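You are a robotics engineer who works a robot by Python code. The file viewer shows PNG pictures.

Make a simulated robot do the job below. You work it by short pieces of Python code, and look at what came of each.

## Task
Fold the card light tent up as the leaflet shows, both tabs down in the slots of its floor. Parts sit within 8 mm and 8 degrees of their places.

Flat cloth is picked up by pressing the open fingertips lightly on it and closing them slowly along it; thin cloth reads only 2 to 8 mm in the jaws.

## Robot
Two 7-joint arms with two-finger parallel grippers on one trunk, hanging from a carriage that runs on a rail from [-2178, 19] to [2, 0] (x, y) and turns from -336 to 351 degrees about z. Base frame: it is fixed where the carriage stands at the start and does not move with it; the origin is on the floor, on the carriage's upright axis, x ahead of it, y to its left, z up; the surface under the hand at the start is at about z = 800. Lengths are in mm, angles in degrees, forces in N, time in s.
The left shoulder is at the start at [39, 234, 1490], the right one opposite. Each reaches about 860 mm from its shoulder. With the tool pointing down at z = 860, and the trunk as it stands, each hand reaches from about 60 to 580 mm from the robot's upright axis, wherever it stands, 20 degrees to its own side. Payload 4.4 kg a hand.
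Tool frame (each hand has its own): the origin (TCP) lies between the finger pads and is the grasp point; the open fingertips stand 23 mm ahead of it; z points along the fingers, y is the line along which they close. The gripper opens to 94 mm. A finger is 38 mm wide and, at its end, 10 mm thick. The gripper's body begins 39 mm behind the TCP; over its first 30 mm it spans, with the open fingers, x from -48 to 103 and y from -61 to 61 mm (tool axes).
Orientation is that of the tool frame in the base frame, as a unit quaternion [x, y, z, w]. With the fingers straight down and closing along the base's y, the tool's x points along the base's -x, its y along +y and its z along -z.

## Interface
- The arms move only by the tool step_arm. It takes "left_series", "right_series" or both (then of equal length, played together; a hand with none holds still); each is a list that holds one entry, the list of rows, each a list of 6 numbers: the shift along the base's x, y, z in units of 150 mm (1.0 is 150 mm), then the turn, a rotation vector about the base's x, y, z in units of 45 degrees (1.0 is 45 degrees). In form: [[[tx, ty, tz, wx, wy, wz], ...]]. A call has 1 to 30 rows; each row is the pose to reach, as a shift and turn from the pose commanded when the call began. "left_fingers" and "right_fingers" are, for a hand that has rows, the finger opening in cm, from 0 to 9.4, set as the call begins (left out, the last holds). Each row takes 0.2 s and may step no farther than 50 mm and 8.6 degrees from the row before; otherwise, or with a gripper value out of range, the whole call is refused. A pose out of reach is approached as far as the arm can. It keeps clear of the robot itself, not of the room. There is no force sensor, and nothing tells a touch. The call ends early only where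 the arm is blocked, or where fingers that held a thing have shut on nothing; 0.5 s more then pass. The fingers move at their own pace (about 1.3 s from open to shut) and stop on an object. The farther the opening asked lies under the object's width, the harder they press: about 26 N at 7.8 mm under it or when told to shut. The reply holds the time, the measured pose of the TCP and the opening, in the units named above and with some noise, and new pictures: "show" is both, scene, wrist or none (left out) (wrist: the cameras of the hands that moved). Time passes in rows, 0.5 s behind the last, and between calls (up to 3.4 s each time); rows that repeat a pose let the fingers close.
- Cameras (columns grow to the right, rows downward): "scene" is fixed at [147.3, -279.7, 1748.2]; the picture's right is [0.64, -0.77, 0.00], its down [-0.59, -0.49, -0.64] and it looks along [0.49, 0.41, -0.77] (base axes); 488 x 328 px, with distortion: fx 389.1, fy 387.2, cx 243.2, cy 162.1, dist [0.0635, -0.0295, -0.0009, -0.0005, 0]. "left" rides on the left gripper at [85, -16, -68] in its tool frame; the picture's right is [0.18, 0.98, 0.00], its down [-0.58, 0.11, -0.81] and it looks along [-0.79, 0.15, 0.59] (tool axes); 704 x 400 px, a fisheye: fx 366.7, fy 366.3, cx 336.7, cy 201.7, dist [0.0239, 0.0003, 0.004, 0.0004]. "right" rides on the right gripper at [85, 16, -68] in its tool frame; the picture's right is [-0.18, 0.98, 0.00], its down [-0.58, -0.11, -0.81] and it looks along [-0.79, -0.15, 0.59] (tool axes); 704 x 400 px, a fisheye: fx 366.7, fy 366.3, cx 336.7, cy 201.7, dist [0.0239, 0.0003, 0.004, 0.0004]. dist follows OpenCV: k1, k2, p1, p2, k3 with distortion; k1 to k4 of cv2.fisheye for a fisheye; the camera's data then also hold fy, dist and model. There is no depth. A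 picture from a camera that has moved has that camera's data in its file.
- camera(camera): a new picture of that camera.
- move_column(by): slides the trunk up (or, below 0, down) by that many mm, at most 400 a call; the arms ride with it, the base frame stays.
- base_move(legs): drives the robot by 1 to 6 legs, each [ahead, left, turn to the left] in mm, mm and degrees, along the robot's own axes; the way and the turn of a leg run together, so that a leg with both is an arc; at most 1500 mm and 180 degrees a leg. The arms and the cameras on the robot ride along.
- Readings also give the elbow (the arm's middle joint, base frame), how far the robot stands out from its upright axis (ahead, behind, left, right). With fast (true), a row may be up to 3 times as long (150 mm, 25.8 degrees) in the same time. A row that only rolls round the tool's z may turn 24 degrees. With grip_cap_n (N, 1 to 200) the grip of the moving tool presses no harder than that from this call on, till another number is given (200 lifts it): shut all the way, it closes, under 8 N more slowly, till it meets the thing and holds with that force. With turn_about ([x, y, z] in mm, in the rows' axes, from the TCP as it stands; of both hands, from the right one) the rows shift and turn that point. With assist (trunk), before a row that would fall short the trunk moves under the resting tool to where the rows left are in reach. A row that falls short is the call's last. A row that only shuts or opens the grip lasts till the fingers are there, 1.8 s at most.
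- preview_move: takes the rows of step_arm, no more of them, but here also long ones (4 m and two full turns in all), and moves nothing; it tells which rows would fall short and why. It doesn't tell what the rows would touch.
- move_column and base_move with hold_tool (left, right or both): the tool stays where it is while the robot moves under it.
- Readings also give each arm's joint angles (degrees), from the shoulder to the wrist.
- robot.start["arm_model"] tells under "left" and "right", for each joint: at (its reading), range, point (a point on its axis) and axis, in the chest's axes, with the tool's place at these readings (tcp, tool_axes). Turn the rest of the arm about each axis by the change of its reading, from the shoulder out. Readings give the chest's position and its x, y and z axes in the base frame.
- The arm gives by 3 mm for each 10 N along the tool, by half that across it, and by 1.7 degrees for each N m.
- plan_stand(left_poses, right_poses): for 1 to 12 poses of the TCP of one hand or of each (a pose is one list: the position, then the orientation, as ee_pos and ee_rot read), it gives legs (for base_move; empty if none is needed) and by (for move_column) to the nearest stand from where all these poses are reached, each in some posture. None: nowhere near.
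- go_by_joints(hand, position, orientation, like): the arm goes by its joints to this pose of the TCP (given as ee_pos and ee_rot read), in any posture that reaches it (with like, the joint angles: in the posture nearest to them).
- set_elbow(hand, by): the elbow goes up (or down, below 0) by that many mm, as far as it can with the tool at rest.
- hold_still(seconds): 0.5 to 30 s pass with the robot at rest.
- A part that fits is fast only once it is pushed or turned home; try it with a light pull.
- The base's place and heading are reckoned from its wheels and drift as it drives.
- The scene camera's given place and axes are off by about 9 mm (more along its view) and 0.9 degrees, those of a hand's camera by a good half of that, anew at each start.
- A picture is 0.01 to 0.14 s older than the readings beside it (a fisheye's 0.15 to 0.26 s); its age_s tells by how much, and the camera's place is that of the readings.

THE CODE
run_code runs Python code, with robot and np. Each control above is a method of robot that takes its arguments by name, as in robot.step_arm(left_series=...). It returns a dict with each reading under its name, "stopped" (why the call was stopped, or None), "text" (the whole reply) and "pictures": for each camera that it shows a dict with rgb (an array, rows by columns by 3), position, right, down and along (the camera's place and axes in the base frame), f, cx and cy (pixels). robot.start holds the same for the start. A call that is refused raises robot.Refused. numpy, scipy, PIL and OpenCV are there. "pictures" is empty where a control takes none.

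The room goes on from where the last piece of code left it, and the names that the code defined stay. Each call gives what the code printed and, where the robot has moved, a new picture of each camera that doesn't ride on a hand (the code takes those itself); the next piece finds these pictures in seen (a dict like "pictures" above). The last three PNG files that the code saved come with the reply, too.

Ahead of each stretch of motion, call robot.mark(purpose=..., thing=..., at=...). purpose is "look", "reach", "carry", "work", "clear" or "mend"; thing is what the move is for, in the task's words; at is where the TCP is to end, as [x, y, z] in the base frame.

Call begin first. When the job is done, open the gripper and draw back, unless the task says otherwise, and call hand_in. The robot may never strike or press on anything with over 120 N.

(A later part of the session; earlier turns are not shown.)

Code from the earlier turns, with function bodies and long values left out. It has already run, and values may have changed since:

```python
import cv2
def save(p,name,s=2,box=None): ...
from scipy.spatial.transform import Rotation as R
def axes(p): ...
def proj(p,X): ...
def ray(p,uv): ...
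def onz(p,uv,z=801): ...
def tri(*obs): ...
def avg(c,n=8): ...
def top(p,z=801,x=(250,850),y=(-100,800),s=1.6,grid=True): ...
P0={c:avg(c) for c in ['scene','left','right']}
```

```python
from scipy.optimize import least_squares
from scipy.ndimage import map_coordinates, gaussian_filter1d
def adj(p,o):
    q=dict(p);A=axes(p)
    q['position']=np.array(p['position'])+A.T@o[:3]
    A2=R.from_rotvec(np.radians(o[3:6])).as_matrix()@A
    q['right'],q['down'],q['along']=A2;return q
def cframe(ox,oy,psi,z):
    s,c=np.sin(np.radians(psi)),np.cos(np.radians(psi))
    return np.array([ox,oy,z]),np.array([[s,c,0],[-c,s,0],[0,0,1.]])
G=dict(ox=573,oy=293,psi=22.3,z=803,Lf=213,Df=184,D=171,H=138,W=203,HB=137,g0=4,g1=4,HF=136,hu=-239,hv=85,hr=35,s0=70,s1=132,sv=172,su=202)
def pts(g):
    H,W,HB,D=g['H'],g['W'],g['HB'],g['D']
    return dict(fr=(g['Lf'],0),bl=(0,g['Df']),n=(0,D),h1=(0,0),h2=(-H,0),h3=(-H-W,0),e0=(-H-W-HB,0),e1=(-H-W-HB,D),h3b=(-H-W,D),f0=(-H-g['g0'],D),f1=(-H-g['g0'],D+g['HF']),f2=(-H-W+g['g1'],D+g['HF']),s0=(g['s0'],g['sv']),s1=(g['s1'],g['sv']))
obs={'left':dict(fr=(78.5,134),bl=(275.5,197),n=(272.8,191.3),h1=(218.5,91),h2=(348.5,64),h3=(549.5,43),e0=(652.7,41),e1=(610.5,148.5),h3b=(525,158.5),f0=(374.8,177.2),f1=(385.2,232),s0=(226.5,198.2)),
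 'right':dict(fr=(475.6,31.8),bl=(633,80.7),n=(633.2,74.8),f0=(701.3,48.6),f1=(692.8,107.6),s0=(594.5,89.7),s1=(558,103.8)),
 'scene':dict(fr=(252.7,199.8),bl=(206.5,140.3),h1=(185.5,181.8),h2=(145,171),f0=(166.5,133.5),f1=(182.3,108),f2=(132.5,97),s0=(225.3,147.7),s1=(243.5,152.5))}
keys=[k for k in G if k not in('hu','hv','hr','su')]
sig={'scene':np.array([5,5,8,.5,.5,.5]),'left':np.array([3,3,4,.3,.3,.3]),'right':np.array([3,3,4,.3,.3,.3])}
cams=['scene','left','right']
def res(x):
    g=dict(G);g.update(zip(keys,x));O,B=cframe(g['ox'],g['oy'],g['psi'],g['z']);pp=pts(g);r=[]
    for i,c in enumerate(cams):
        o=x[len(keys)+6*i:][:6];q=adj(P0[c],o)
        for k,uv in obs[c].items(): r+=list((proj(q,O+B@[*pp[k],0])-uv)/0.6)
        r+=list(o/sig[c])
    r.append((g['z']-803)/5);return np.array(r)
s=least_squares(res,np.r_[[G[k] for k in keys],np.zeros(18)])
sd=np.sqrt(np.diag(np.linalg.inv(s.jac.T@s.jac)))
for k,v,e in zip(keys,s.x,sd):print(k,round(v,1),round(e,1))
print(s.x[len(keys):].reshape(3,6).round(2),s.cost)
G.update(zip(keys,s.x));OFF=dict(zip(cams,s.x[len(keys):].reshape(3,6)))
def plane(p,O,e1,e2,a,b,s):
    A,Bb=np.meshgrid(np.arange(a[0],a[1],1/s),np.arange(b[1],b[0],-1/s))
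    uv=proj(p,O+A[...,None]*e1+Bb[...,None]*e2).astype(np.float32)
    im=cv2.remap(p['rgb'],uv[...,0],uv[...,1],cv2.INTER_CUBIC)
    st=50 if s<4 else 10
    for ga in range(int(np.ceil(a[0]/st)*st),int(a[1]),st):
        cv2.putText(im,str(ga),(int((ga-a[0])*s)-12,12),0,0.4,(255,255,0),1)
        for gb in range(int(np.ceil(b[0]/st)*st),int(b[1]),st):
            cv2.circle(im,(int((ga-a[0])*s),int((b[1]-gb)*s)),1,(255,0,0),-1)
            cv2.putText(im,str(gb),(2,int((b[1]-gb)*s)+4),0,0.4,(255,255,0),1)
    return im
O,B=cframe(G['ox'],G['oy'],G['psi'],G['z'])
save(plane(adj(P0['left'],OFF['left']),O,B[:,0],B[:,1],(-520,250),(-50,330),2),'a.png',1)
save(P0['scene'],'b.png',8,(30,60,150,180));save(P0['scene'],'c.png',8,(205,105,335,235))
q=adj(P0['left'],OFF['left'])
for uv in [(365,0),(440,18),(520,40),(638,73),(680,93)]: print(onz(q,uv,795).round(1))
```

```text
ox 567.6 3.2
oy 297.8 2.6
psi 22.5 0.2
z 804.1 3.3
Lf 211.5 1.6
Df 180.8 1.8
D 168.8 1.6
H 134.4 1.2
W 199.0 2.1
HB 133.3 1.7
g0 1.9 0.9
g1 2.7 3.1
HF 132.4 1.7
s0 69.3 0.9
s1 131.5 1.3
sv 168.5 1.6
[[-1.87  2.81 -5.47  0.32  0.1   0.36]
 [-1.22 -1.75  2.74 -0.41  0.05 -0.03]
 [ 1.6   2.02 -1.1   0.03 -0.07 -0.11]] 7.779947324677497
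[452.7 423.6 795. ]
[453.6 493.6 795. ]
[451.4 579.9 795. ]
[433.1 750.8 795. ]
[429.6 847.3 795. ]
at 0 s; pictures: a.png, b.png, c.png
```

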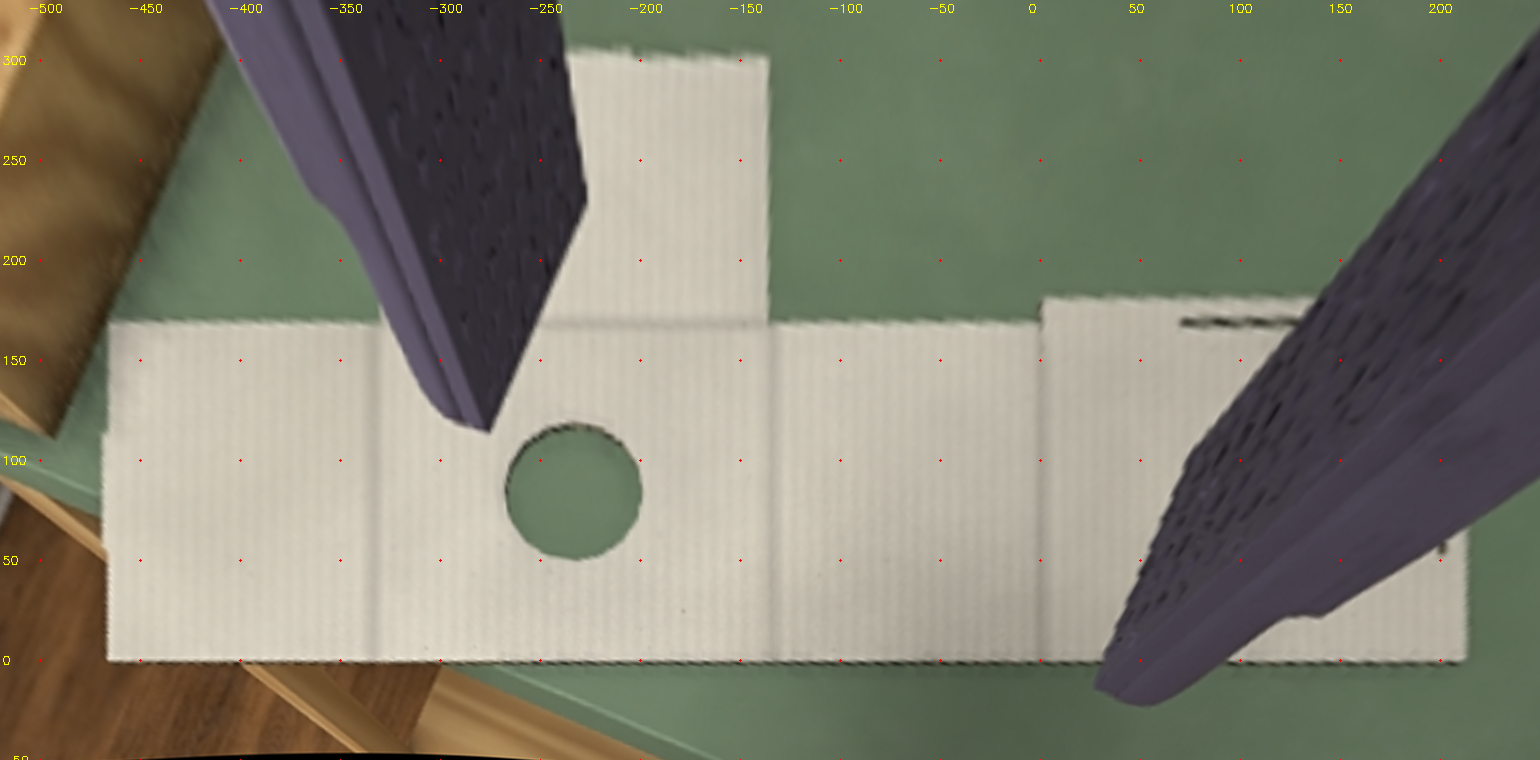

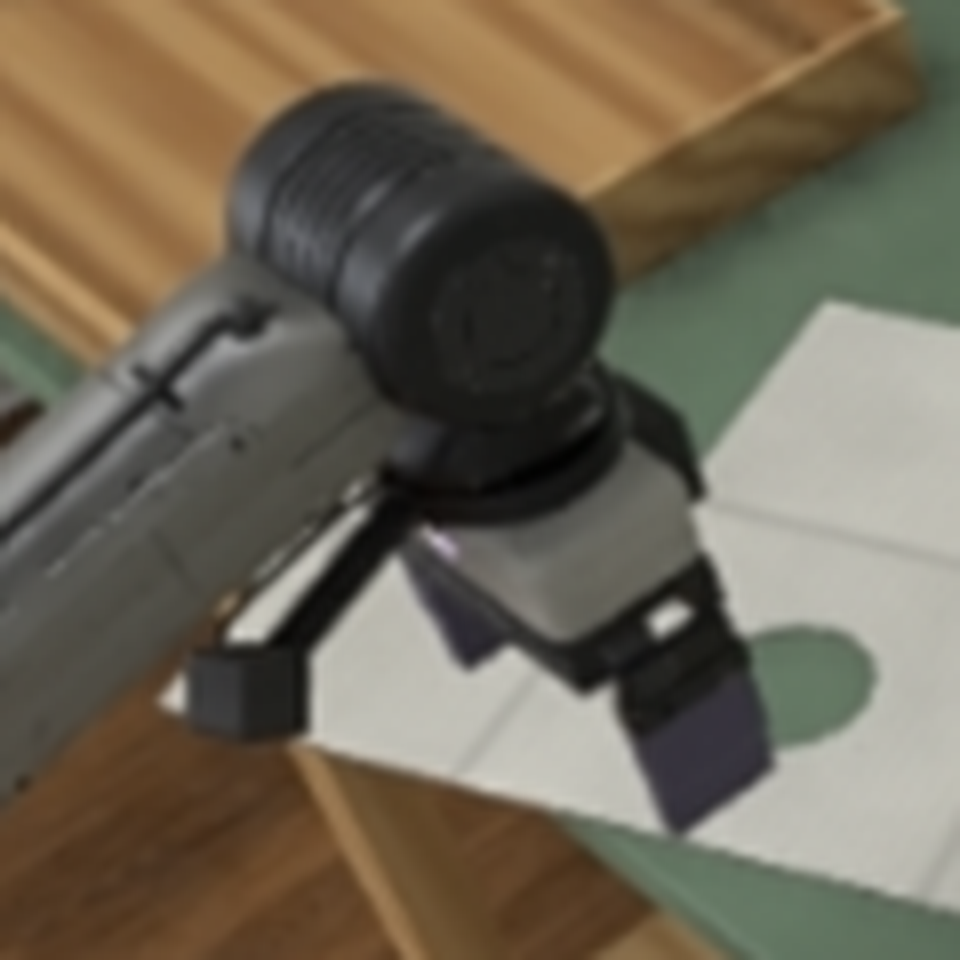

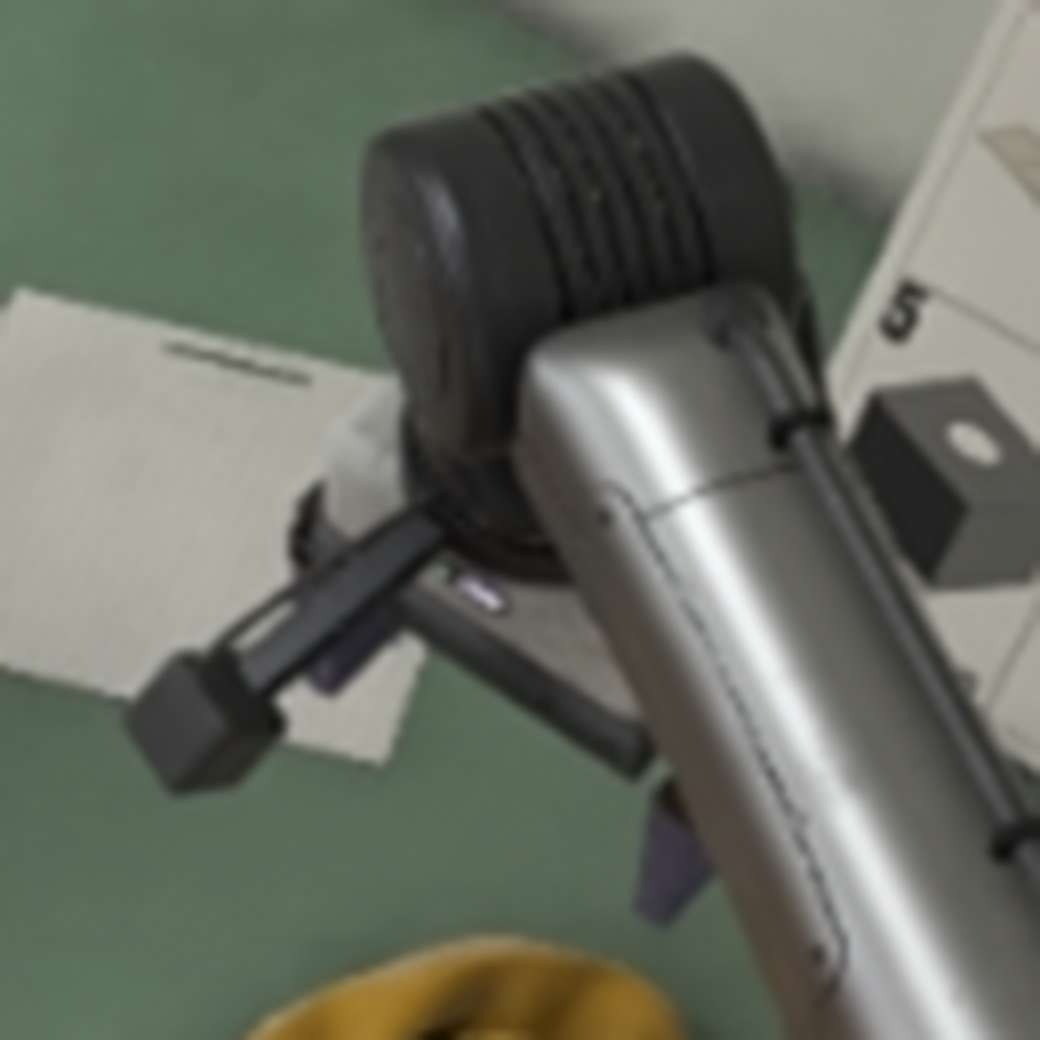

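```python
AM=robot.start['arm_model']
def rodr(a,t):
    a=np.asarray(a,float);a=a/np.linalg.norm(a);K=np.array([[0,-a[2],a[1]],[a[2],0,-a[0]],[-a[1],a[0],0]]);t=np.radians(t)
    return np.eye(3)+np.sin(t)*K+(1-np.cos(t))*K@K
def fk(h,q,hd,cz):
    m=AM[h];Rm=rodr([0,0,1],hd);t=np.array([0,0,cz],float);P_=[]
    for i in range(7):
        p=np.array(m['point'][i]);P_.append(Rm@p+t)
        Q=rodr(m['axis'][i],q[i]-m['at'][i]);t=t+Rm@(p-Q@p);Rm=Rm@Q
    return Rm@m['tcp']+t,Rm@np.array(m['tool_axes']).T,P_
def ik(h,pos,Rt,q0,hd,cz,w=0.02,wm=0.0):
    rg=np.array(AM[h]['range']);mid=rg.mean(1);hw=(rg[:,1]-rg[:,0])/2
    def f(q):
        p,Rm,_=fk(h,q,hd,cz)
        return np.r_[p-pos,3*np.degrees(R.from_matrix(Rm@Rt.T).as_rotvec()),w*(q-q0),wm*((q-mid)/hw)**4]
    s=least_squares(f,np.clip(q0,rg[:,0]+3.1,rg[:,1]-3.1),bounds=(rg[:,0]+3,rg[:,1]-3),max_nfev=60)
    return s.x,np.linalg.norm(s.fun[:6])
H_,W_,D_=135.,200.,170.
def chain(t1,t2,t3):
    # hinge 3 place and wall B axes in floor frame (mid-plane)
    V=[0,1,0];p=rodr(V,t1)@[-H_,0,0]+rodr(V,t1+t2)@[-W_,0,0]
    return p,rodr(V,t1+t2+t3)
a=10
Rg=rodr([0,0,1],a)@np.array([[1,0,0],[0,0,1],[0,-1,0.]]);pg=np.array([-70,5,0.])
def Lpose(F,t1,t2,t3):
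    p,Q=chain(t1,t2,t3);return F[0]+F[1]@(p+Q@pg),F[1]@Q@Rg
F0=cframe(G['ox'],G['oy'],G['psi'],803);F1=cframe(560,366,0,802)
def Fmix(s): return cframe(G['ox']+(560-G['ox'])*s,G['oy']+(366-G['oy'])*s,G['psi']*(1-s),803)
way=[(0,0,0,0),(0,8,4,0),(.5,14,7,0),(1,20,10,0),(1,45,10,0),(1,70,10,0),(1,90,10,0),(1,120,10,0),(1,100,40,0),(1,90,65,0),(1,88,90,0),(1,88,86,30),(1,88,86,60),(1,90,86,90),(1,90,90,90)]
def Rt_(lean,yaw=0,tilt=0): # right tool, x=+v, leaning toward +u
    return rodr([1,0,0],-tilt)@rodr([0,1,0],lean)@rodr([0,0,1],yaw)@np.array([[0,1,0],[1,0,0],[0,0,-1.]])
def Rpose(F,tip,Q): return F[0]+F[1]@(np.array(tip)-Q@[0,0,23]),F[1]@Q
for hd,cz in [(35,1250),(40,1250)]:
    print('hd',hd,cz)
    q=np.array([0,20,0,80,0,10,90.])
    best=None
    for j7 in(-90,90):
        q[6]=j7;qq,e=ik('left',*Lpose(F0,0,0,0),q,hd,cz,wm=1)
        if best is None or np.abs(qq-q).sum()+e*10<best[0]:best=(np.abs(qq-q).sum()+e*10,qq)
    q=best[1]
    for w in way:
        p,Q=Lpose(Fmix(w[0]),*w[1:]);q,e=ik('left',p,Q,q,hd,cz,wm=1);print(w,p.round(),q.round(),round(e,1),fk('left',q,hd,cz)[2][3].round())
    q=np.array([60,16,-66,50,50,-60,-140.])
    for tip,Q in [((110,90,0),Rt_(40)),((230,230,100),Rt_(20)),((150,240,160),Rt_(20)),((150,189,85),Rt_(20)),((150,189,85),Rt_(10))]:
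        p,Q=Rpose(F1,tip,Q);q,e=ik('right',p,Q,q,hd,cz,wm=1);print(tip,p.round(),q.round(),round(e,1),fk('right',q,hd,cz)[2][3].round())
save(P0['left'],'a.png',8,(140,70,240,190));save(P0['left'],'b.png',8,(425,115,535,225))
for c in ['left','right']:
    T=np.array(robot.start[c+'_ee_pos']);Q=R.from_quat(robot.start[c+'_ee_rot']).as_matrix()
    print(c,[proj(P0[c],T+Q@[x,y,23]).round(1) for y in(-47,47) for x in (19,-19)])
```

```text
hd 35 1250
(0, 0, 0, 0) [417. 674. 803.] [ 37.  10. -11.  27.   1.  27. 103.] 0.0 [ 70. 404. 974.]
(0, 8, 4, 0) [420. 667. 878.] [29. 11. -8. 54. -4. 10. 96.] 0.0 [ 27. 390. 943.]
(0.5, 14, 7, 0) [494. 709. 932.] [ 57.  10. -23.  11. -14.  33. 106.] 0.8 [ 133.  448. 1072.]
(1, 20, 10, 0) [565. 727. 984.] [ 65.  10. -31.  10. -24.  30. 115.] 46.6 [ 156.  453. 1115.]
(1, 45, 10, 0) [ 565.  616. 1120.] [ 59.  20. -44.  53. -30.  11. 113.] 0.0 [  99.  486. 1085.]
(1, 70, 10, 0) [ 565.  459. 1196.] [ 67.  26. -66.  83. -24. -17.  98.] 0.0 [  87.  514. 1124.]
(1, 90, 10, 0) [ 565.  319. 1204.] [ 72.  20. -78.  94. -24. -35.  82.] 0.0 [ 128.  494. 1146.]
(1, 120, 10, 0) [ 565.  125. 1127.] [ 71.   1. -93.  92. -31. -51.  59.] 0.0 [ 203.  399. 1129.]
(1, 100, 40, 0) [ 565.  136. 1110.] [ 72.   3. -96.  92. -31. -49.  53.] 0.0 [ 199.  408. 1133.]
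(1, 90, 65, 0) [ 565.  121. 1052.] [  70.    0. -101.   87.  -36.  -49.   44.] 0.0 [ 201.  391. 1115.]
(1, 88, 90, 0) [565. 101. 947.] [  63.   -5. -108.   74.  -45.  -46.   31.] 0.0 [ 200.  351. 1071.]
(1, 88, 86, 30) [565. 108. 930.] [  65.   -5. -111.   74.  -39.  -47.    5.] 0.0 [ 205.  351. 1081.]
(1, 88, 86, 60) [565. 131. 902.] [  65.   -5. -115.   71.  -34.  -47.  -24.] 0.0 [ 206.  352. 1083.]
(1, 90, 86, 90) [565. 162. 882.] [  65.   -5. -117.   69.  -30.  -50.  -54.] 0.0 [ 204.  355. 1083.]
(1, 90, 90, 90) [565. 166. 868.] [  61.   -4. -113.   67.  -34.  -48.  -61.] 0.0 [ 192.  352. 1060.]
(110, 90, 0) [650. 241. 820.] [  45.   22.  -49.   56.   74.  -50. -136.] 0.0 [ 455. -116. 1014.]
(230, 230, 100) [790. 128. 924.] [  66.   25.  -53.   32.   74.  -73. -147.] 0.0 [ 514.  -95. 1125.]
(150, 240, 160) [800. 208. 984.] [  78.   12.  -55.   10.   74.  -71. -152.] 12.1 [ 4.980e+02 -1.000e+00  1.189e+03]
(150, 189, 85) [749. 208. 909.] [  66.   18.  -58.   31.   73.  -69. -140.] 0.0 [ 498.  -49. 1119.]
(150, 189, 85) [749. 212. 910.] [  73.    8.  -62.   11.   70.  -72. -145.] 1.0 [ 479.   17. 1152.]
hd 40 1250
(0, 0, 0, 0) [417. 674. 803.] [ 47.   4. -18.  10.   4.  33. 103.] 7.0 [  92.  407. 1015.]
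(0, 8, 4, 0) [420. 667. 878.] [ 34.   8. -14.  47.  -0.  13.  93.] 0.0 [ 32. 391. 961.]
(0.5, 14, 7, 0) [494. 709. 932.] [ 59.   6. -32.  10.  -7.  29. 106.] 16.2 [ 123.  437. 1081.]
(1, 20, 10, 0) [565. 727. 984.] [ 66.   5. -40.  10. -18.  27. 115.] 63.2 [ 142.  441. 1120.]
(1, 45, 10, 0) [ 565.  616. 1120.] [ 63.  11. -46.  43. -25.  16. 107.] 0.0 [ 108.  465. 1102.]
(1, 70, 10, 0) [ 565.  459. 1196.] [ 67.  18. -65.  77. -23. -13.  95.] 0.0 [  84.  493. 1121.]
(1, 90, 10, 0) [ 565.  319. 1204.] [ 72.  13. -77.  89. -24. -31.  81.] 0.0 [ 118.  475. 1141.]
(1, 120, 10, 0) [ 565.  125. 1127.] [ 71.  -4. -93.  88. -31. -47.  59.] 0.0 [ 186.  385. 1125.]
(1, 100, 40, 0) [ 565.  136. 1110.] [ 72.  -3. -95.  87. -32. -45.  53.] 0.0 [ 182.  393. 1129.]
(1, 90, 65, 0) [ 565.  121. 1052.] [  69.   -5. -100.   82.  -37.  -45.   44.] 0.0 [ 184.  377. 1110.]
(1, 88, 90, 0) [565. 101. 947.] [  61.  -10. -107.   69.  -48.  -42.   32.] 0.0 [ 180.  335. 1065.]
(1, 88, 86, 30) [565. 108. 930.] [  62.  -10. -110.   69.  -41.  -42.    5.] 0.0 [ 184.  336. 1073.]
(1, 88, 86, 60) [565. 131. 902.] [  63.  -10. -113.   66.  -36.  -42.  -24.] 0.0 [ 185.  337. 1074.]
(1, 90, 86, 90) [565. 162. 882.] [  63.  -10. -115.   64.  -33.  -45.  -56.] 0.0 [ 183.  340. 1073.]
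(1, 90, 90, 90) [565. 166. 868.] [  58.   -9. -110.   61.  -37.  -42.  -62.] 0.0 [ 171.  334. 1050.]
(110, 90, 0) [650. 241. 820.] [  42.   30.  -48.   63.   74.  -48. -131.] 0.0 [ 471. -128. 1012.]
(230, 230, 100) [790. 128. 924.] [  61.   36.  -52.   44.   75.  -73. -141.] 0.0 [ 529. -121. 1112.]
(150, 240, 160) [800. 208. 984.] [  75.   21.  -54.   21.   74.  -75. -147.] 0.1 [ 522.  -16. 1172.]
(150, 189, 85) [749. 208. 909.] [  62.   29.  -56.   44.   73.  -70. -133.] 0.0 [ 519.  -75. 1105.]
(150, 189, 85) [749. 212. 910.] [  67.   24.  -62.   36.   70.  -76. -133.] 0.0 [ 516.  -39. 1123.]
left [array([199.5,  72. ]), array([207.7, 155.7]), array([485.6, 115.6]), array([443.3, 184.1])]
right [array([187.6, 116.1]), array([230.1, 184.4]), array([473.5,  72.1]), array([465.6, 155.8])]
at 0 s; pictures: a.png, b.png
```

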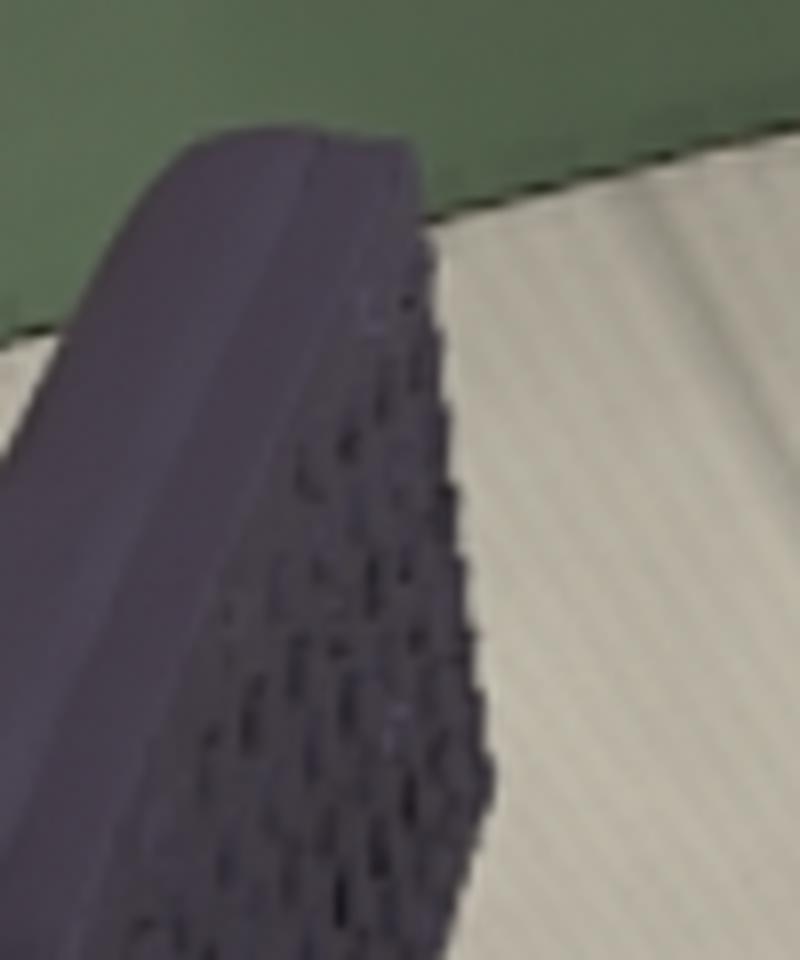

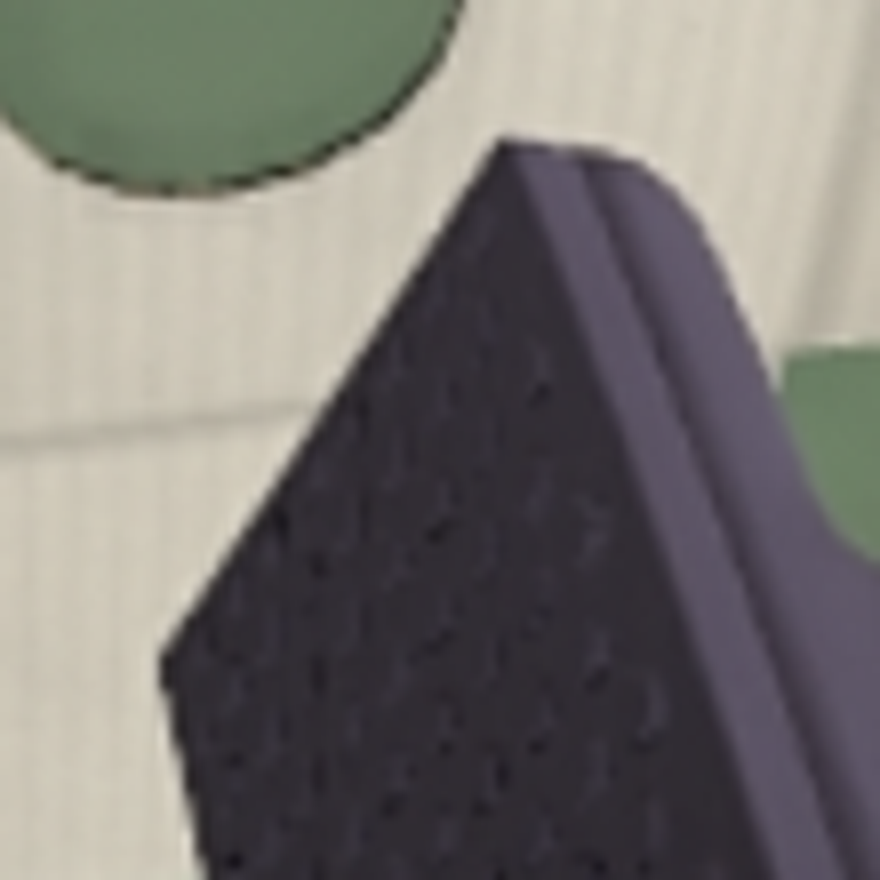

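```python
def snap(n=6,cs=('scene','left','right')):
    out={};rs=[]
    for c in cs:
        rr=[robot.camera(camera=c) for i in range(n)];rs+=rr;ps=[r['pictures'][c] for r in rr]
        p=dict(ps[-1]);p['rgb']=np.mean([q['rgb'] for q in ps],0).round().astype(np.uint8)
        for k in ['position','right','down','along']: p[k]=np.mean([q[k] for q in ps],0)
        out[c]=p
    out['last']=rs[-1]
    if 'left_ee_pos' in rs[-1]:
        for h in('left','right'):
            out[h+'_T']=(np.mean([r[h+'_ee_pos'] for r in rs],0),R.from_quat([r[h+'_ee_rot'] for r in rs]).mean().as_matrix())
    return out
S0=snap();print(S0['last']['text'])
print(proj(P0['scene'],[[96,567,1037],[96,567,800],[250,600,800],[-150,360,1145]]))
robot.mark(purpose='reach',thing='card light tent',at=[96,567,1038])
r=robot.base_move(legs=[[0,0,37]]);print(r['text'])
S1=snap();print({k:v for k,v in S1['scene'].items() if k!='rgb'})
save(S1['left'],'l.png');save(S1['right'],'r.png')
```

```text
taken
[[ -74.03517554  194.35933653]
 [ -17.4978497   245.89463672]
 [  29.84316491  201.62269239]
 [-229.49708999  332.912006  ]]
clock: 2.3
left_ee_pos: [95.5, 568.7, 1038.1]
left_ee_rot: [-0.319, 0.948, 0.0, 0.0]
left_finger_gap: 94.3
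left_joint angles: [4.4, 22.8, 4.0, 98.9, 23.1, -104.1, -0.3]
left_elbow: [-154.9, 362.3, 1150.9]
right_ee_pos: [435.5, 279.0, 1120.6]
right_ee_rot: [-0.318, 0.948, 0.001, 0.0]
right_finger_gap: 93.9
right_joint angles: [51.0, 16.2, -66.8, 86.1, 51.9, -96.0, 60.0]
right_elbow: [453.3, -46.6, 1266.1]
trunk travel left (down, up): [-627.0, 143.0]
robot x, y, heading: [2.5, 0.0, 37.3]
stands out: [570.0, 94.0, 456.0, 389.0]
chest position: [-0.7, 0.9, 1488.2]
chest axes: [[0.7967, 0.6044, 0.0], [-0.6044, 0.7967, -0.0001], [-0.0001, 0.0, 1.0]]
{'position': array([ 147.3, -279.7, 1748.2]), 'right': array([ 0.6362, -0.7715,  0.    ]), 'down': array([-0.5934, -0.4893, -0.639 ]), 'along': array([ 0.493 ,  0.4066, -0.7692]), 'f': 389.1, 'cx': 243.2, 'cy': 162.1, 'fy': 387.2, 'dist': array([ 0.0635, -0.0295, -0.0009, -0.0005,  0.    ]), 'model': 'radial', 'age_s': 0.027}
at 2 s; pictures: scene, l.png, r.png
```

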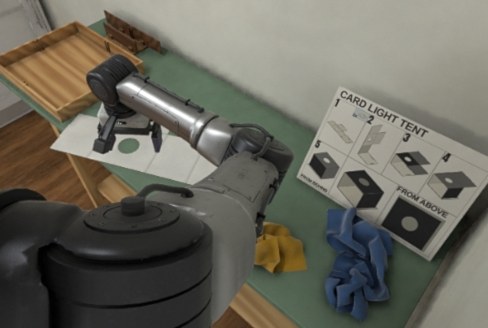

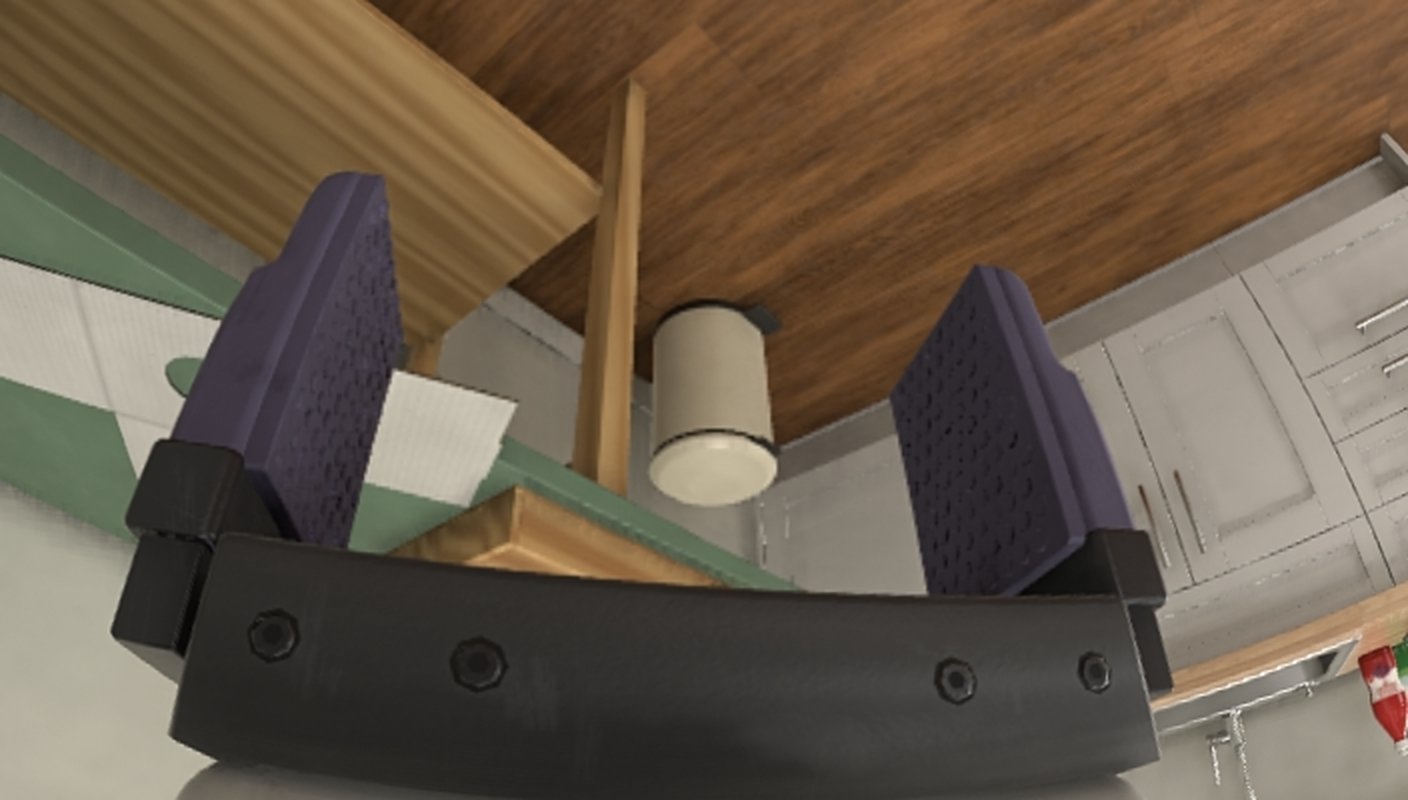

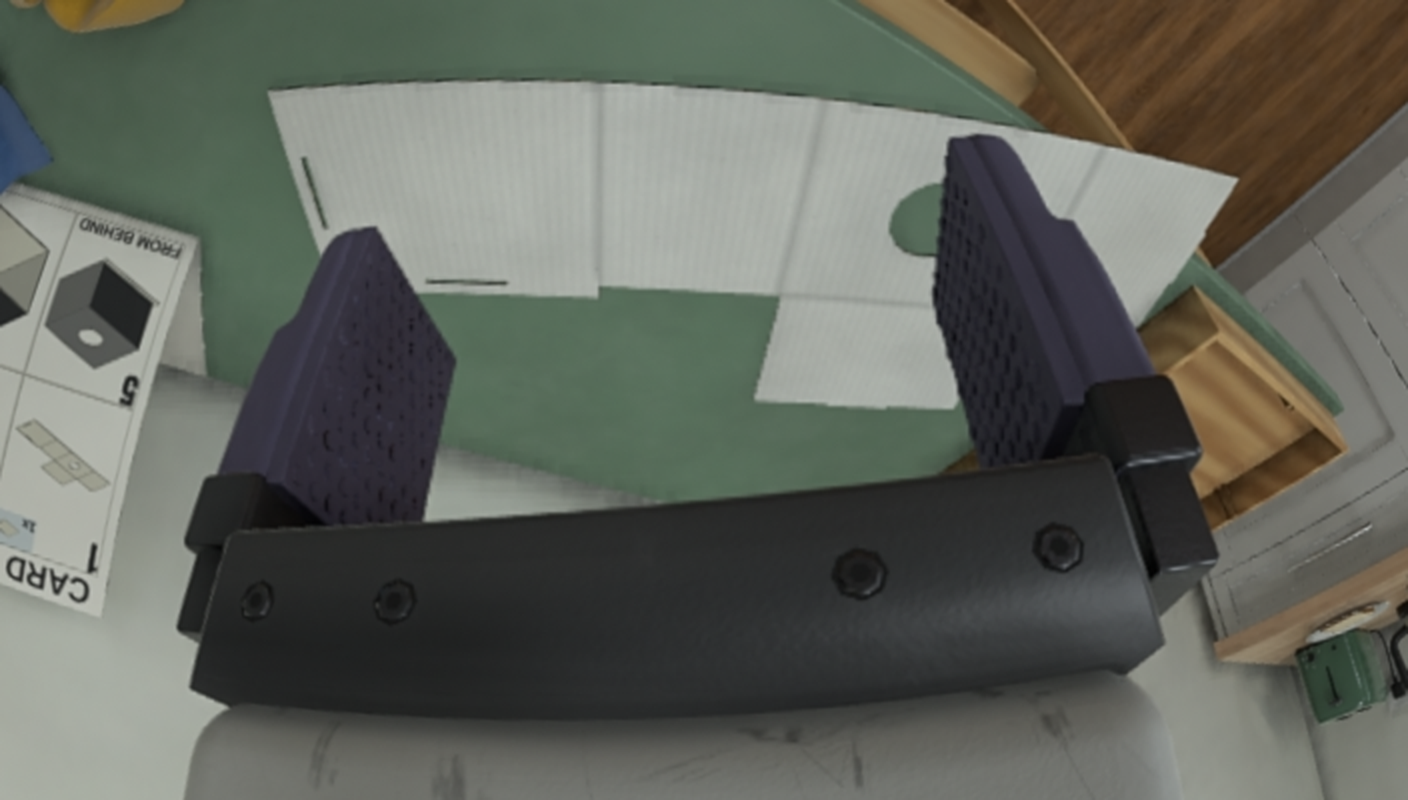

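```python
G.update(t0=55,t1=115,tl=2.5,su=200,sb0=54,sb1=116,hu=-235,hv=85,hr=34,ft=2.5)
def segs(g):
    H,W,HB,D,Lf,Df=g['H'],g['W'],g['HB'],g['D'],g['Lf'],g['Df'];e=-H-W-HB;fa=-H-g['g0'];fb=-H-W+g['g1'];fe=D+g['HF']
    # (a,b,kind) card lies to the left of a->b
    return [((e,0),(Lf,0),'e'),((Lf,0),(Lf,Df),'e'),((Lf,Df),(2,Df),'e'),((-2,D),(-H,D),'e'),((fa,D+5),(fa,fe),'e'),((fa,fe),(fa-62,fe),'e'),((fb+62,fe),(fb,fe),'e'),((fa-72,fe+g['ft']),(fb+72,fe+g['ft']),'e'),((fb,fe),(fb,D+5),'e'),((-H-W,D),(e,D),'e'),((e,D),(e,118),'e'),((e-g['tl'],112),(e-g['tl'],58),'e'),((e,52),(e,0),'e'),
     ((0,0),(0,D),'l'),((-H,0),(-H,D),'l'),((-H-W,0),(-H-W,D),'l'),((72,g['sv']),(128,g['sv']),'s'),((g['su'],57),(g['su'],113),'s')]
def gray(p): return p['rgb'].astype(float).mean(2)
def find(p,Xs,dX,nX,kind,rng=4,gi=None,minb=125,sign=1,ming=12):
    gi=gray(p) if gi is None else gi;out=[]
    for i,X in enumerate(Xs):
        uv=proj(p,X);t=proj(p,X+dX)-uv;t/=np.linalg.norm(t);n=np.array([-t[1],t[0]])
        if n@(proj(p,X+nX)-uv)<0:n=-n
        if not(6<uv[0]<gi.shape[1]-7 and 6<uv[1]<gi.shape[0]-7):continue
        ss=np.arange(-rng-3,rng+3.01,.25)
        pr=np.mean([map_coordinates(gi,[uv[1]+ss*n[1]+k*t[1],uv[0]+ss*n[0]+k*t[0]],order=1) for k in(-1.5,-.5,.5,1.5)],0)
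        if kind=='e':
            d=sign*gaussian_filter1d(pr,2.5,order=1)*4;j=12+np.argmax(d[12:-12])
            if d[j]<ming or pr[j+10*sign]<minb or j in(12,len(ss)-13):continue
        else:
            d=gaussian_filter1d(pr,6 if kind=='l' else 3,order=2)*16;j=12+np.argmax(d[12:-12])
            if min(pr[0],pr[-1])<minb or (kind=='l' and pr.min()<minb-10) or j in(12,len(ss)-13):continue
        o=.5*(d[j-1]-d[j+1])/(d[j-1]-2*d[j]+d[j+1]);out.append((i,uv+n*(ss[j]+o*.25),n))
    return out
FC={'left':[(191.3,87),(201.3,167),(487.2,131.8),(444.6,196.7)],'right':[(187.3,112.7),(227.8,178.8),(474.2,68.3),(466.2,149)]}
def toolcam(S,c):
    T,Q=S[c+'_T'];p=dict(S[c]);p['position']=Q.T@(p['position']-T)
    for k in('right','down','along'):p[k]=Q.T@p[k]
    return p
TC={c:toolcam(S0,c) for c in('left','right')};print([TC[c]['position'] for c in TC])
views=[('scene',P0['scene'],0),('left',P0['left'],0),('right',P0['right'],0),('left',S1['left'],1),('right',S1['right'],1),('scene',S1['scene'],0)]
keys=['ox','oy','psi','z','Lf','Df','D','H','W','HB','g0','g1','HF','sv','su','tl','ft']
def turn(p,dh):
    Q=rodr([0,0,1],dh);q=dict(p)
    for k in('position','right','down','along'):q[k]=Q@p[k]
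    return q
EX=np.array([0,19,23,47.])
def fitflat(views,rngs=(5,3,2)):
    global EX
    for rng in rngs:
        O,B=cframe(G['ox'],G['oy'],G['psi'],G['z']);E=[]
        for c,p,ep in views:
            q=turn(adj(p,OFF[c]),EX[0]*(1-ep));gi=gray(p);e=[]
            for k,(a,b,kind) in enumerate(segs(G)):
                A=O+B@[*a,0];Bb=O+B@[*b,0];L=np.linalg.norm(Bb-A);d=(Bb-A)/L;ts=np.arange(5,L-4,7)/L
                for i,uv,n in find(q,A+ts[:,None]*(Bb-A),d,np.cross([0,0,1],d),kind,rng,gi): e.append([k,ts[i],*uv,*n])
            E.append(np.array(e))
        def res(x,rep=False):
            g=dict(G);g.update(zip(keys,x));O,B=cframe(g['ox'],g['oy'],g['psi'],g['z']);sg=segs(g)
            A=np.array([s[0] for s in sg]);Bb=np.array([s[1] for s in sg]);of=dict(zip(cams,x[len(keys):len(keys)+18].reshape(3,6)));ex=x[len(keys)+18:][:4];ve=x[len(keys)+22:].reshape(-1,6);r=[]
            for (c,p,ep),e,v_ in zip(views,E,ve):
                q=turn(adj(p,of[c]+v_),ex[0]*(1-ep));k=e[:,0].astype(int);X=O+(A[k]+(Bb[k]-A[k])*e[:,1:2])@B[:,:2].T
                d=((proj(q,X)-e[:,2:4])*e[:,4:6]).sum(1);d2=np.sign(d)*np.sqrt(np.log1p((d/.4)**2))*.4;r.append(d2/.8);r.append(v_/(np.array([.4,.4,.4,.08,.08,.08])*(.1 if c=='scene' else 1)))
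                if rep:print(c,len(d),np.median(abs(d)).round(2))
            for c in cams:r.append(of[c]/sig[c])
            for c in FC:
                d=(proj(adj(TC[c],of[c]),[[x_*ex[1],y*ex[3],ex[2]] for y in(-1,1) for x_ in(1,-1)])-FC[c]).ravel();r.append(d/1.)
                if rep:print(d.round(1))
            r.append((ex-[0,19,23,47])/[.5,.7,.7,.7]);return np.concatenate(r)
        s=least_squares(res,np.r_[[G[k] for k in keys],np.concatenate([OFF[c] for c in cams]),EX,np.zeros(6*len(views))])
        G.update(zip(keys,s.x));OFF.update(zip(cams,s.x[len(keys):len(keys)+18].reshape(3,6)));EX=s.x[len(keys)+18:][:4]
    res(s.x,True);sd=np.sqrt(np.diag(np.linalg.pinv(s.jac.T@s.jac)))
    print({k:(round(v,2),round(e,2)) for k,v,e in zip(keys,s.x.tolist(),sd.tolist())});print({c:OFF[c].round(2) for c in OFF},EX.round(2))
fitflat(views)
O,B=cframe(G['ox'],G['oy'],G['psi'],G['z'])
save(plane(adj(S1['right'],OFF['right']),O,B[:,0],B[:,1],(-520,250),(-50,330),2),'a.png',1)
save(S1['left'],'b.png',6,(160,120,380,300))
```

```text
Traceback (most recent call last):
  File "code8", line 30, in <module>
    TC={c:toolcam(S0,c) for c in('left','right')};print([TC[c]['position'] for c in TC])
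          ~~~~~~~^^^^^^
  File "code8", line 27, in toolcam
    T,Q=S[c+'_T'];p=dict(S[c]);p['position']=Q.T@(p['position']-T)
        ~^^^^^^^^
KeyError: 'left_T'
at 2 s; pictures: none, as the robot has not moved
```

```python
print(S0['last'].keys())
for i in range(3): print(robot.camera(camera='left')['pictures']['left']['position'])
def TQ(r,h): return np.array(r[h+'_ee_pos'],float),R.from_quat(r[h+'_ee_rot']).as_matrix()
for S,rr in((S0,robot.start),(S1,r)):
    for h in('left','right'):
        S[h+'_T']=TQ(rr,h);t=toolcam(S,h);print(rr[h+'_ee_rot'],[t[k].round(4) for k in('position','right','down','along')])
```

```text
dict_keys(['stopped', 'text', 'taken', 'pictures'])
[  35.9  502.8 1108.5]
[  35.9  502.8 1108.5]
[  35.9  502.8 1108.5]
[0.0, 1.0, 0.0, 0.0] [array([ 84.7, -16.9, -69.4]), array([ 1.836e-01,  9.830e-01, -8.000e-04]), array([-0.582 ,  0.1081, -0.8061]), array([-0.7923,  0.1485,  0.5919])]
[0.0, 1.0, 0.0, 0.0] [array([ 84.8,  17.2, -69.3]), array([-1.855e-01,  9.826e-01,  9.000e-04]), array([-0.5812, -0.1091, -0.8064]), array([-0.7923, -0.1502,  0.5914])]
[-0.319, 0.948, 0.0, 0.0] [array([ 87.3151, -16.4634, -70.4   ]), array([0.1847, 0.9827, 0.0013]), array([-0.58  ,  0.11  , -0.8072]), array([-0.7935,  0.1483,  0.5904])]
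[-0.318, 0.948, 0.001, 0.0] [array([ 85.5161,  16.2936, -67.9236]), array([-0.1835,  0.983 ,  0.004 ]), array([-0.5826, -0.1055, -0.8059]), array([-0.7917, -0.1502,  0.5921])]
at 2 s; pictures: none, as the robot has not moved
```

```python
TC={}
for c,sg in(('left',1),('right',-1)):
    t=dict(P0[c]);al=np.array([-.7923,sg*.1491,.5917]);al/=np.linalg.norm(al);ri=np.array([sg*16,85,0.]);ri/=np.linalg.norm(ri)
    t.update(position=np.array([85,-16*sg,-68.4]),right=ri,along=al,down=np.cross(al,ri));TC[c]=t
def tcp(p,c):
    Q=axes(p).T@axes(TC[c]);return p['position']-Q@TC[c]['position'],Q
views=[('scene',P0['scene'],0),('left',P0['left'],0),('right',P0['right'],0),('left',S1['left'],1),('right',S1['right'],1),('scene',S1['scene'],0)]
keys=['ox','oy','psi','z','Lf','Df','D','H','W','HB','g0','g1','HF','sv','su','tl','ft']
def turn(p,dh):
    Q=rodr([0,0,1],dh);q=dict(p)
    for k in('position','right','down','along'):q[k]=Q@p[k]
    return q
EX=np.array([0,19,23,47.])
def fitflat(views,rngs=(5,3,2)):
    global EX
    for rng in rngs:
        O,B=cframe(G['ox'],G['oy'],G['psi'],G['z']);E=[]
        for c,p,ep in views:
            q=turn(adj(p,OFF[c]),EX[0]*(1-ep));gi=gray(p);e=[]
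            for k,(a,b,kind) in enumerate(segs(G)):
                A=O+B@[*a,0];Bb=O+B@[*b,0];L=np.linalg.norm(Bb-A);d=(Bb-A)/L;ts=np.arange(5,L-4,7)/L
                for i,uv,n in find(q,A+ts[:,None]*(Bb-A),d,np.cross([0,0,1],d),kind,rng,gi): e.append([k,ts[i],*uv,*n])
            E.append(np.array(e))
        def res(x,rep=False):
            g=dict(G);g.update(zip(keys,x));O,B=cframe(g['ox'],g['oy'],g['psi'],g['z']);sg=segs(g)
            A=np.array([s[0] for s in sg]);Bb=np.array([s[1] for s in sg]);of=dict(zip(cams,x[len(keys):len(keys)+18].reshape(3,6)));ex=x[len(keys)+18:][:4];ve=x[len(keys)+22:].reshape(-1,6);r=[]
            for (c,p,ep),e,v_ in zip(views,E,ve):
                q=turn(adj(p,of[c]+v_),ex[0]*(1-ep));k=e[:,0].astype(int);X=O+(A[k]+(Bb[k]-A[k])*e[:,1:2])@B[:,:2].T
                d=((proj(q,X)-e[:,2:4])*e[:,4:6]).sum(1);d2=np.sign(d)*np.sqrt(np.log1p((d/.4)**2))*.4;r.append(d2/.8);r.append(v_/(np.array([.4,.4,.4,.08,.08,.08])*(.1 if c=='scene' else 1)))
                if rep:print(c,len(d),np.median(abs(d)).round(2))
            for c in cams:r.append(of[c]/sig[c])
            for c in FC:
                d=(proj(adj(TC[c],of[c]),[[x_*ex[1],y*ex[3],ex[2]] for y in(-1,1) for x_ in(1,-1)])-FC[c]).ravel();r.append(d/1.)
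                if rep:print(d.round(1))
            r.append((ex-[0,19,23,47])/[.5,.7,.7,.7]);return np.concatenate(r)
        s=least_squares(res,np.r_[[G[k] for k in keys],np.concatenate([OFF[c] for c in cams]),EX,np.zeros(6*len(views))])
        G.update(zip(keys,s.x));OFF.update(zip(cams,s.x[len(keys):len(keys)+18].reshape(3,6)));EX=s.x[len(keys)+18:][:4]
    res(s.x,True);sd=np.sqrt(np.diag(np.linalg.pinv(s.jac.T@s.jac)))
    print({k:(round(v,2),round(e,2)) for k,v,e in zip(keys,s.x.tolist(),sd.tolist())});print({c:OFF[c].round(2) for c in OFF},EX.round(2))
fitflat(views)
O,B=cframe(G['ox'],G['oy'],G['psi'],G['z'])
save(plane(adj(S1['right'],OFF['right']),O,B[:,0],B[:,1],(-520,250),(-50,330),2),'a.png',1)
save(S1['left'],'b.png',6,(160,120,380,300))
```

```text
scene 232 0.05
left 270 0.11
right 86 0.06
left 124 0.05
right 273 0.14
scene 152 0.09
[ 0.   0.1 -0.3  0.5  0.2 -0.5  0.2 -0.2]
[ 0.2 -0.1  0.1  0.  -0.3  0.  -0.1  0.1]
code10:39: RuntimeWarning: invalid value encountered in sqrt
  res(s.x,True);sd=np.sqrt(np.diag(np.linalg.pinv(s.jac.T@s.jac)))
{'ox': (566.79, 1.27), 'oy': (298.6, 0.69), 'psi': (22.61, 0.1), 'z': (802.94, 1.54), 'Lf': (212.31, 0.52), 'Df': (181.64, 0.62), 'D': (169.87, 0.56), 'H': (134.21, 0.36), 'W': (199.35, 0.52), 'HB': (133.43, 0.45), 'g0': (2.21, 0.26), 'g1': (3.36, 0.87), 'HF': (133.29, 0.76), 'sv': (-78262762.96, 0.0), 'su': (1503239.97, nan), 'tl': (2.8, 0.41), 'ft': (2.49, 0.92)}
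{'scene': array([-0.17,  3.97, -3.98,  0.22,  0.24,  0.47]), 'left': array([-0.53, -3.62,  2.4 , -0.37, -0.18,  0.  ]), 'right': array([ 0.47,  2.85, -0.75, -0.03, -0.3 , -0.06])} [-0.08 18.24 22.91 47.46]
at 2 s; pictures: a.png, b.png
```

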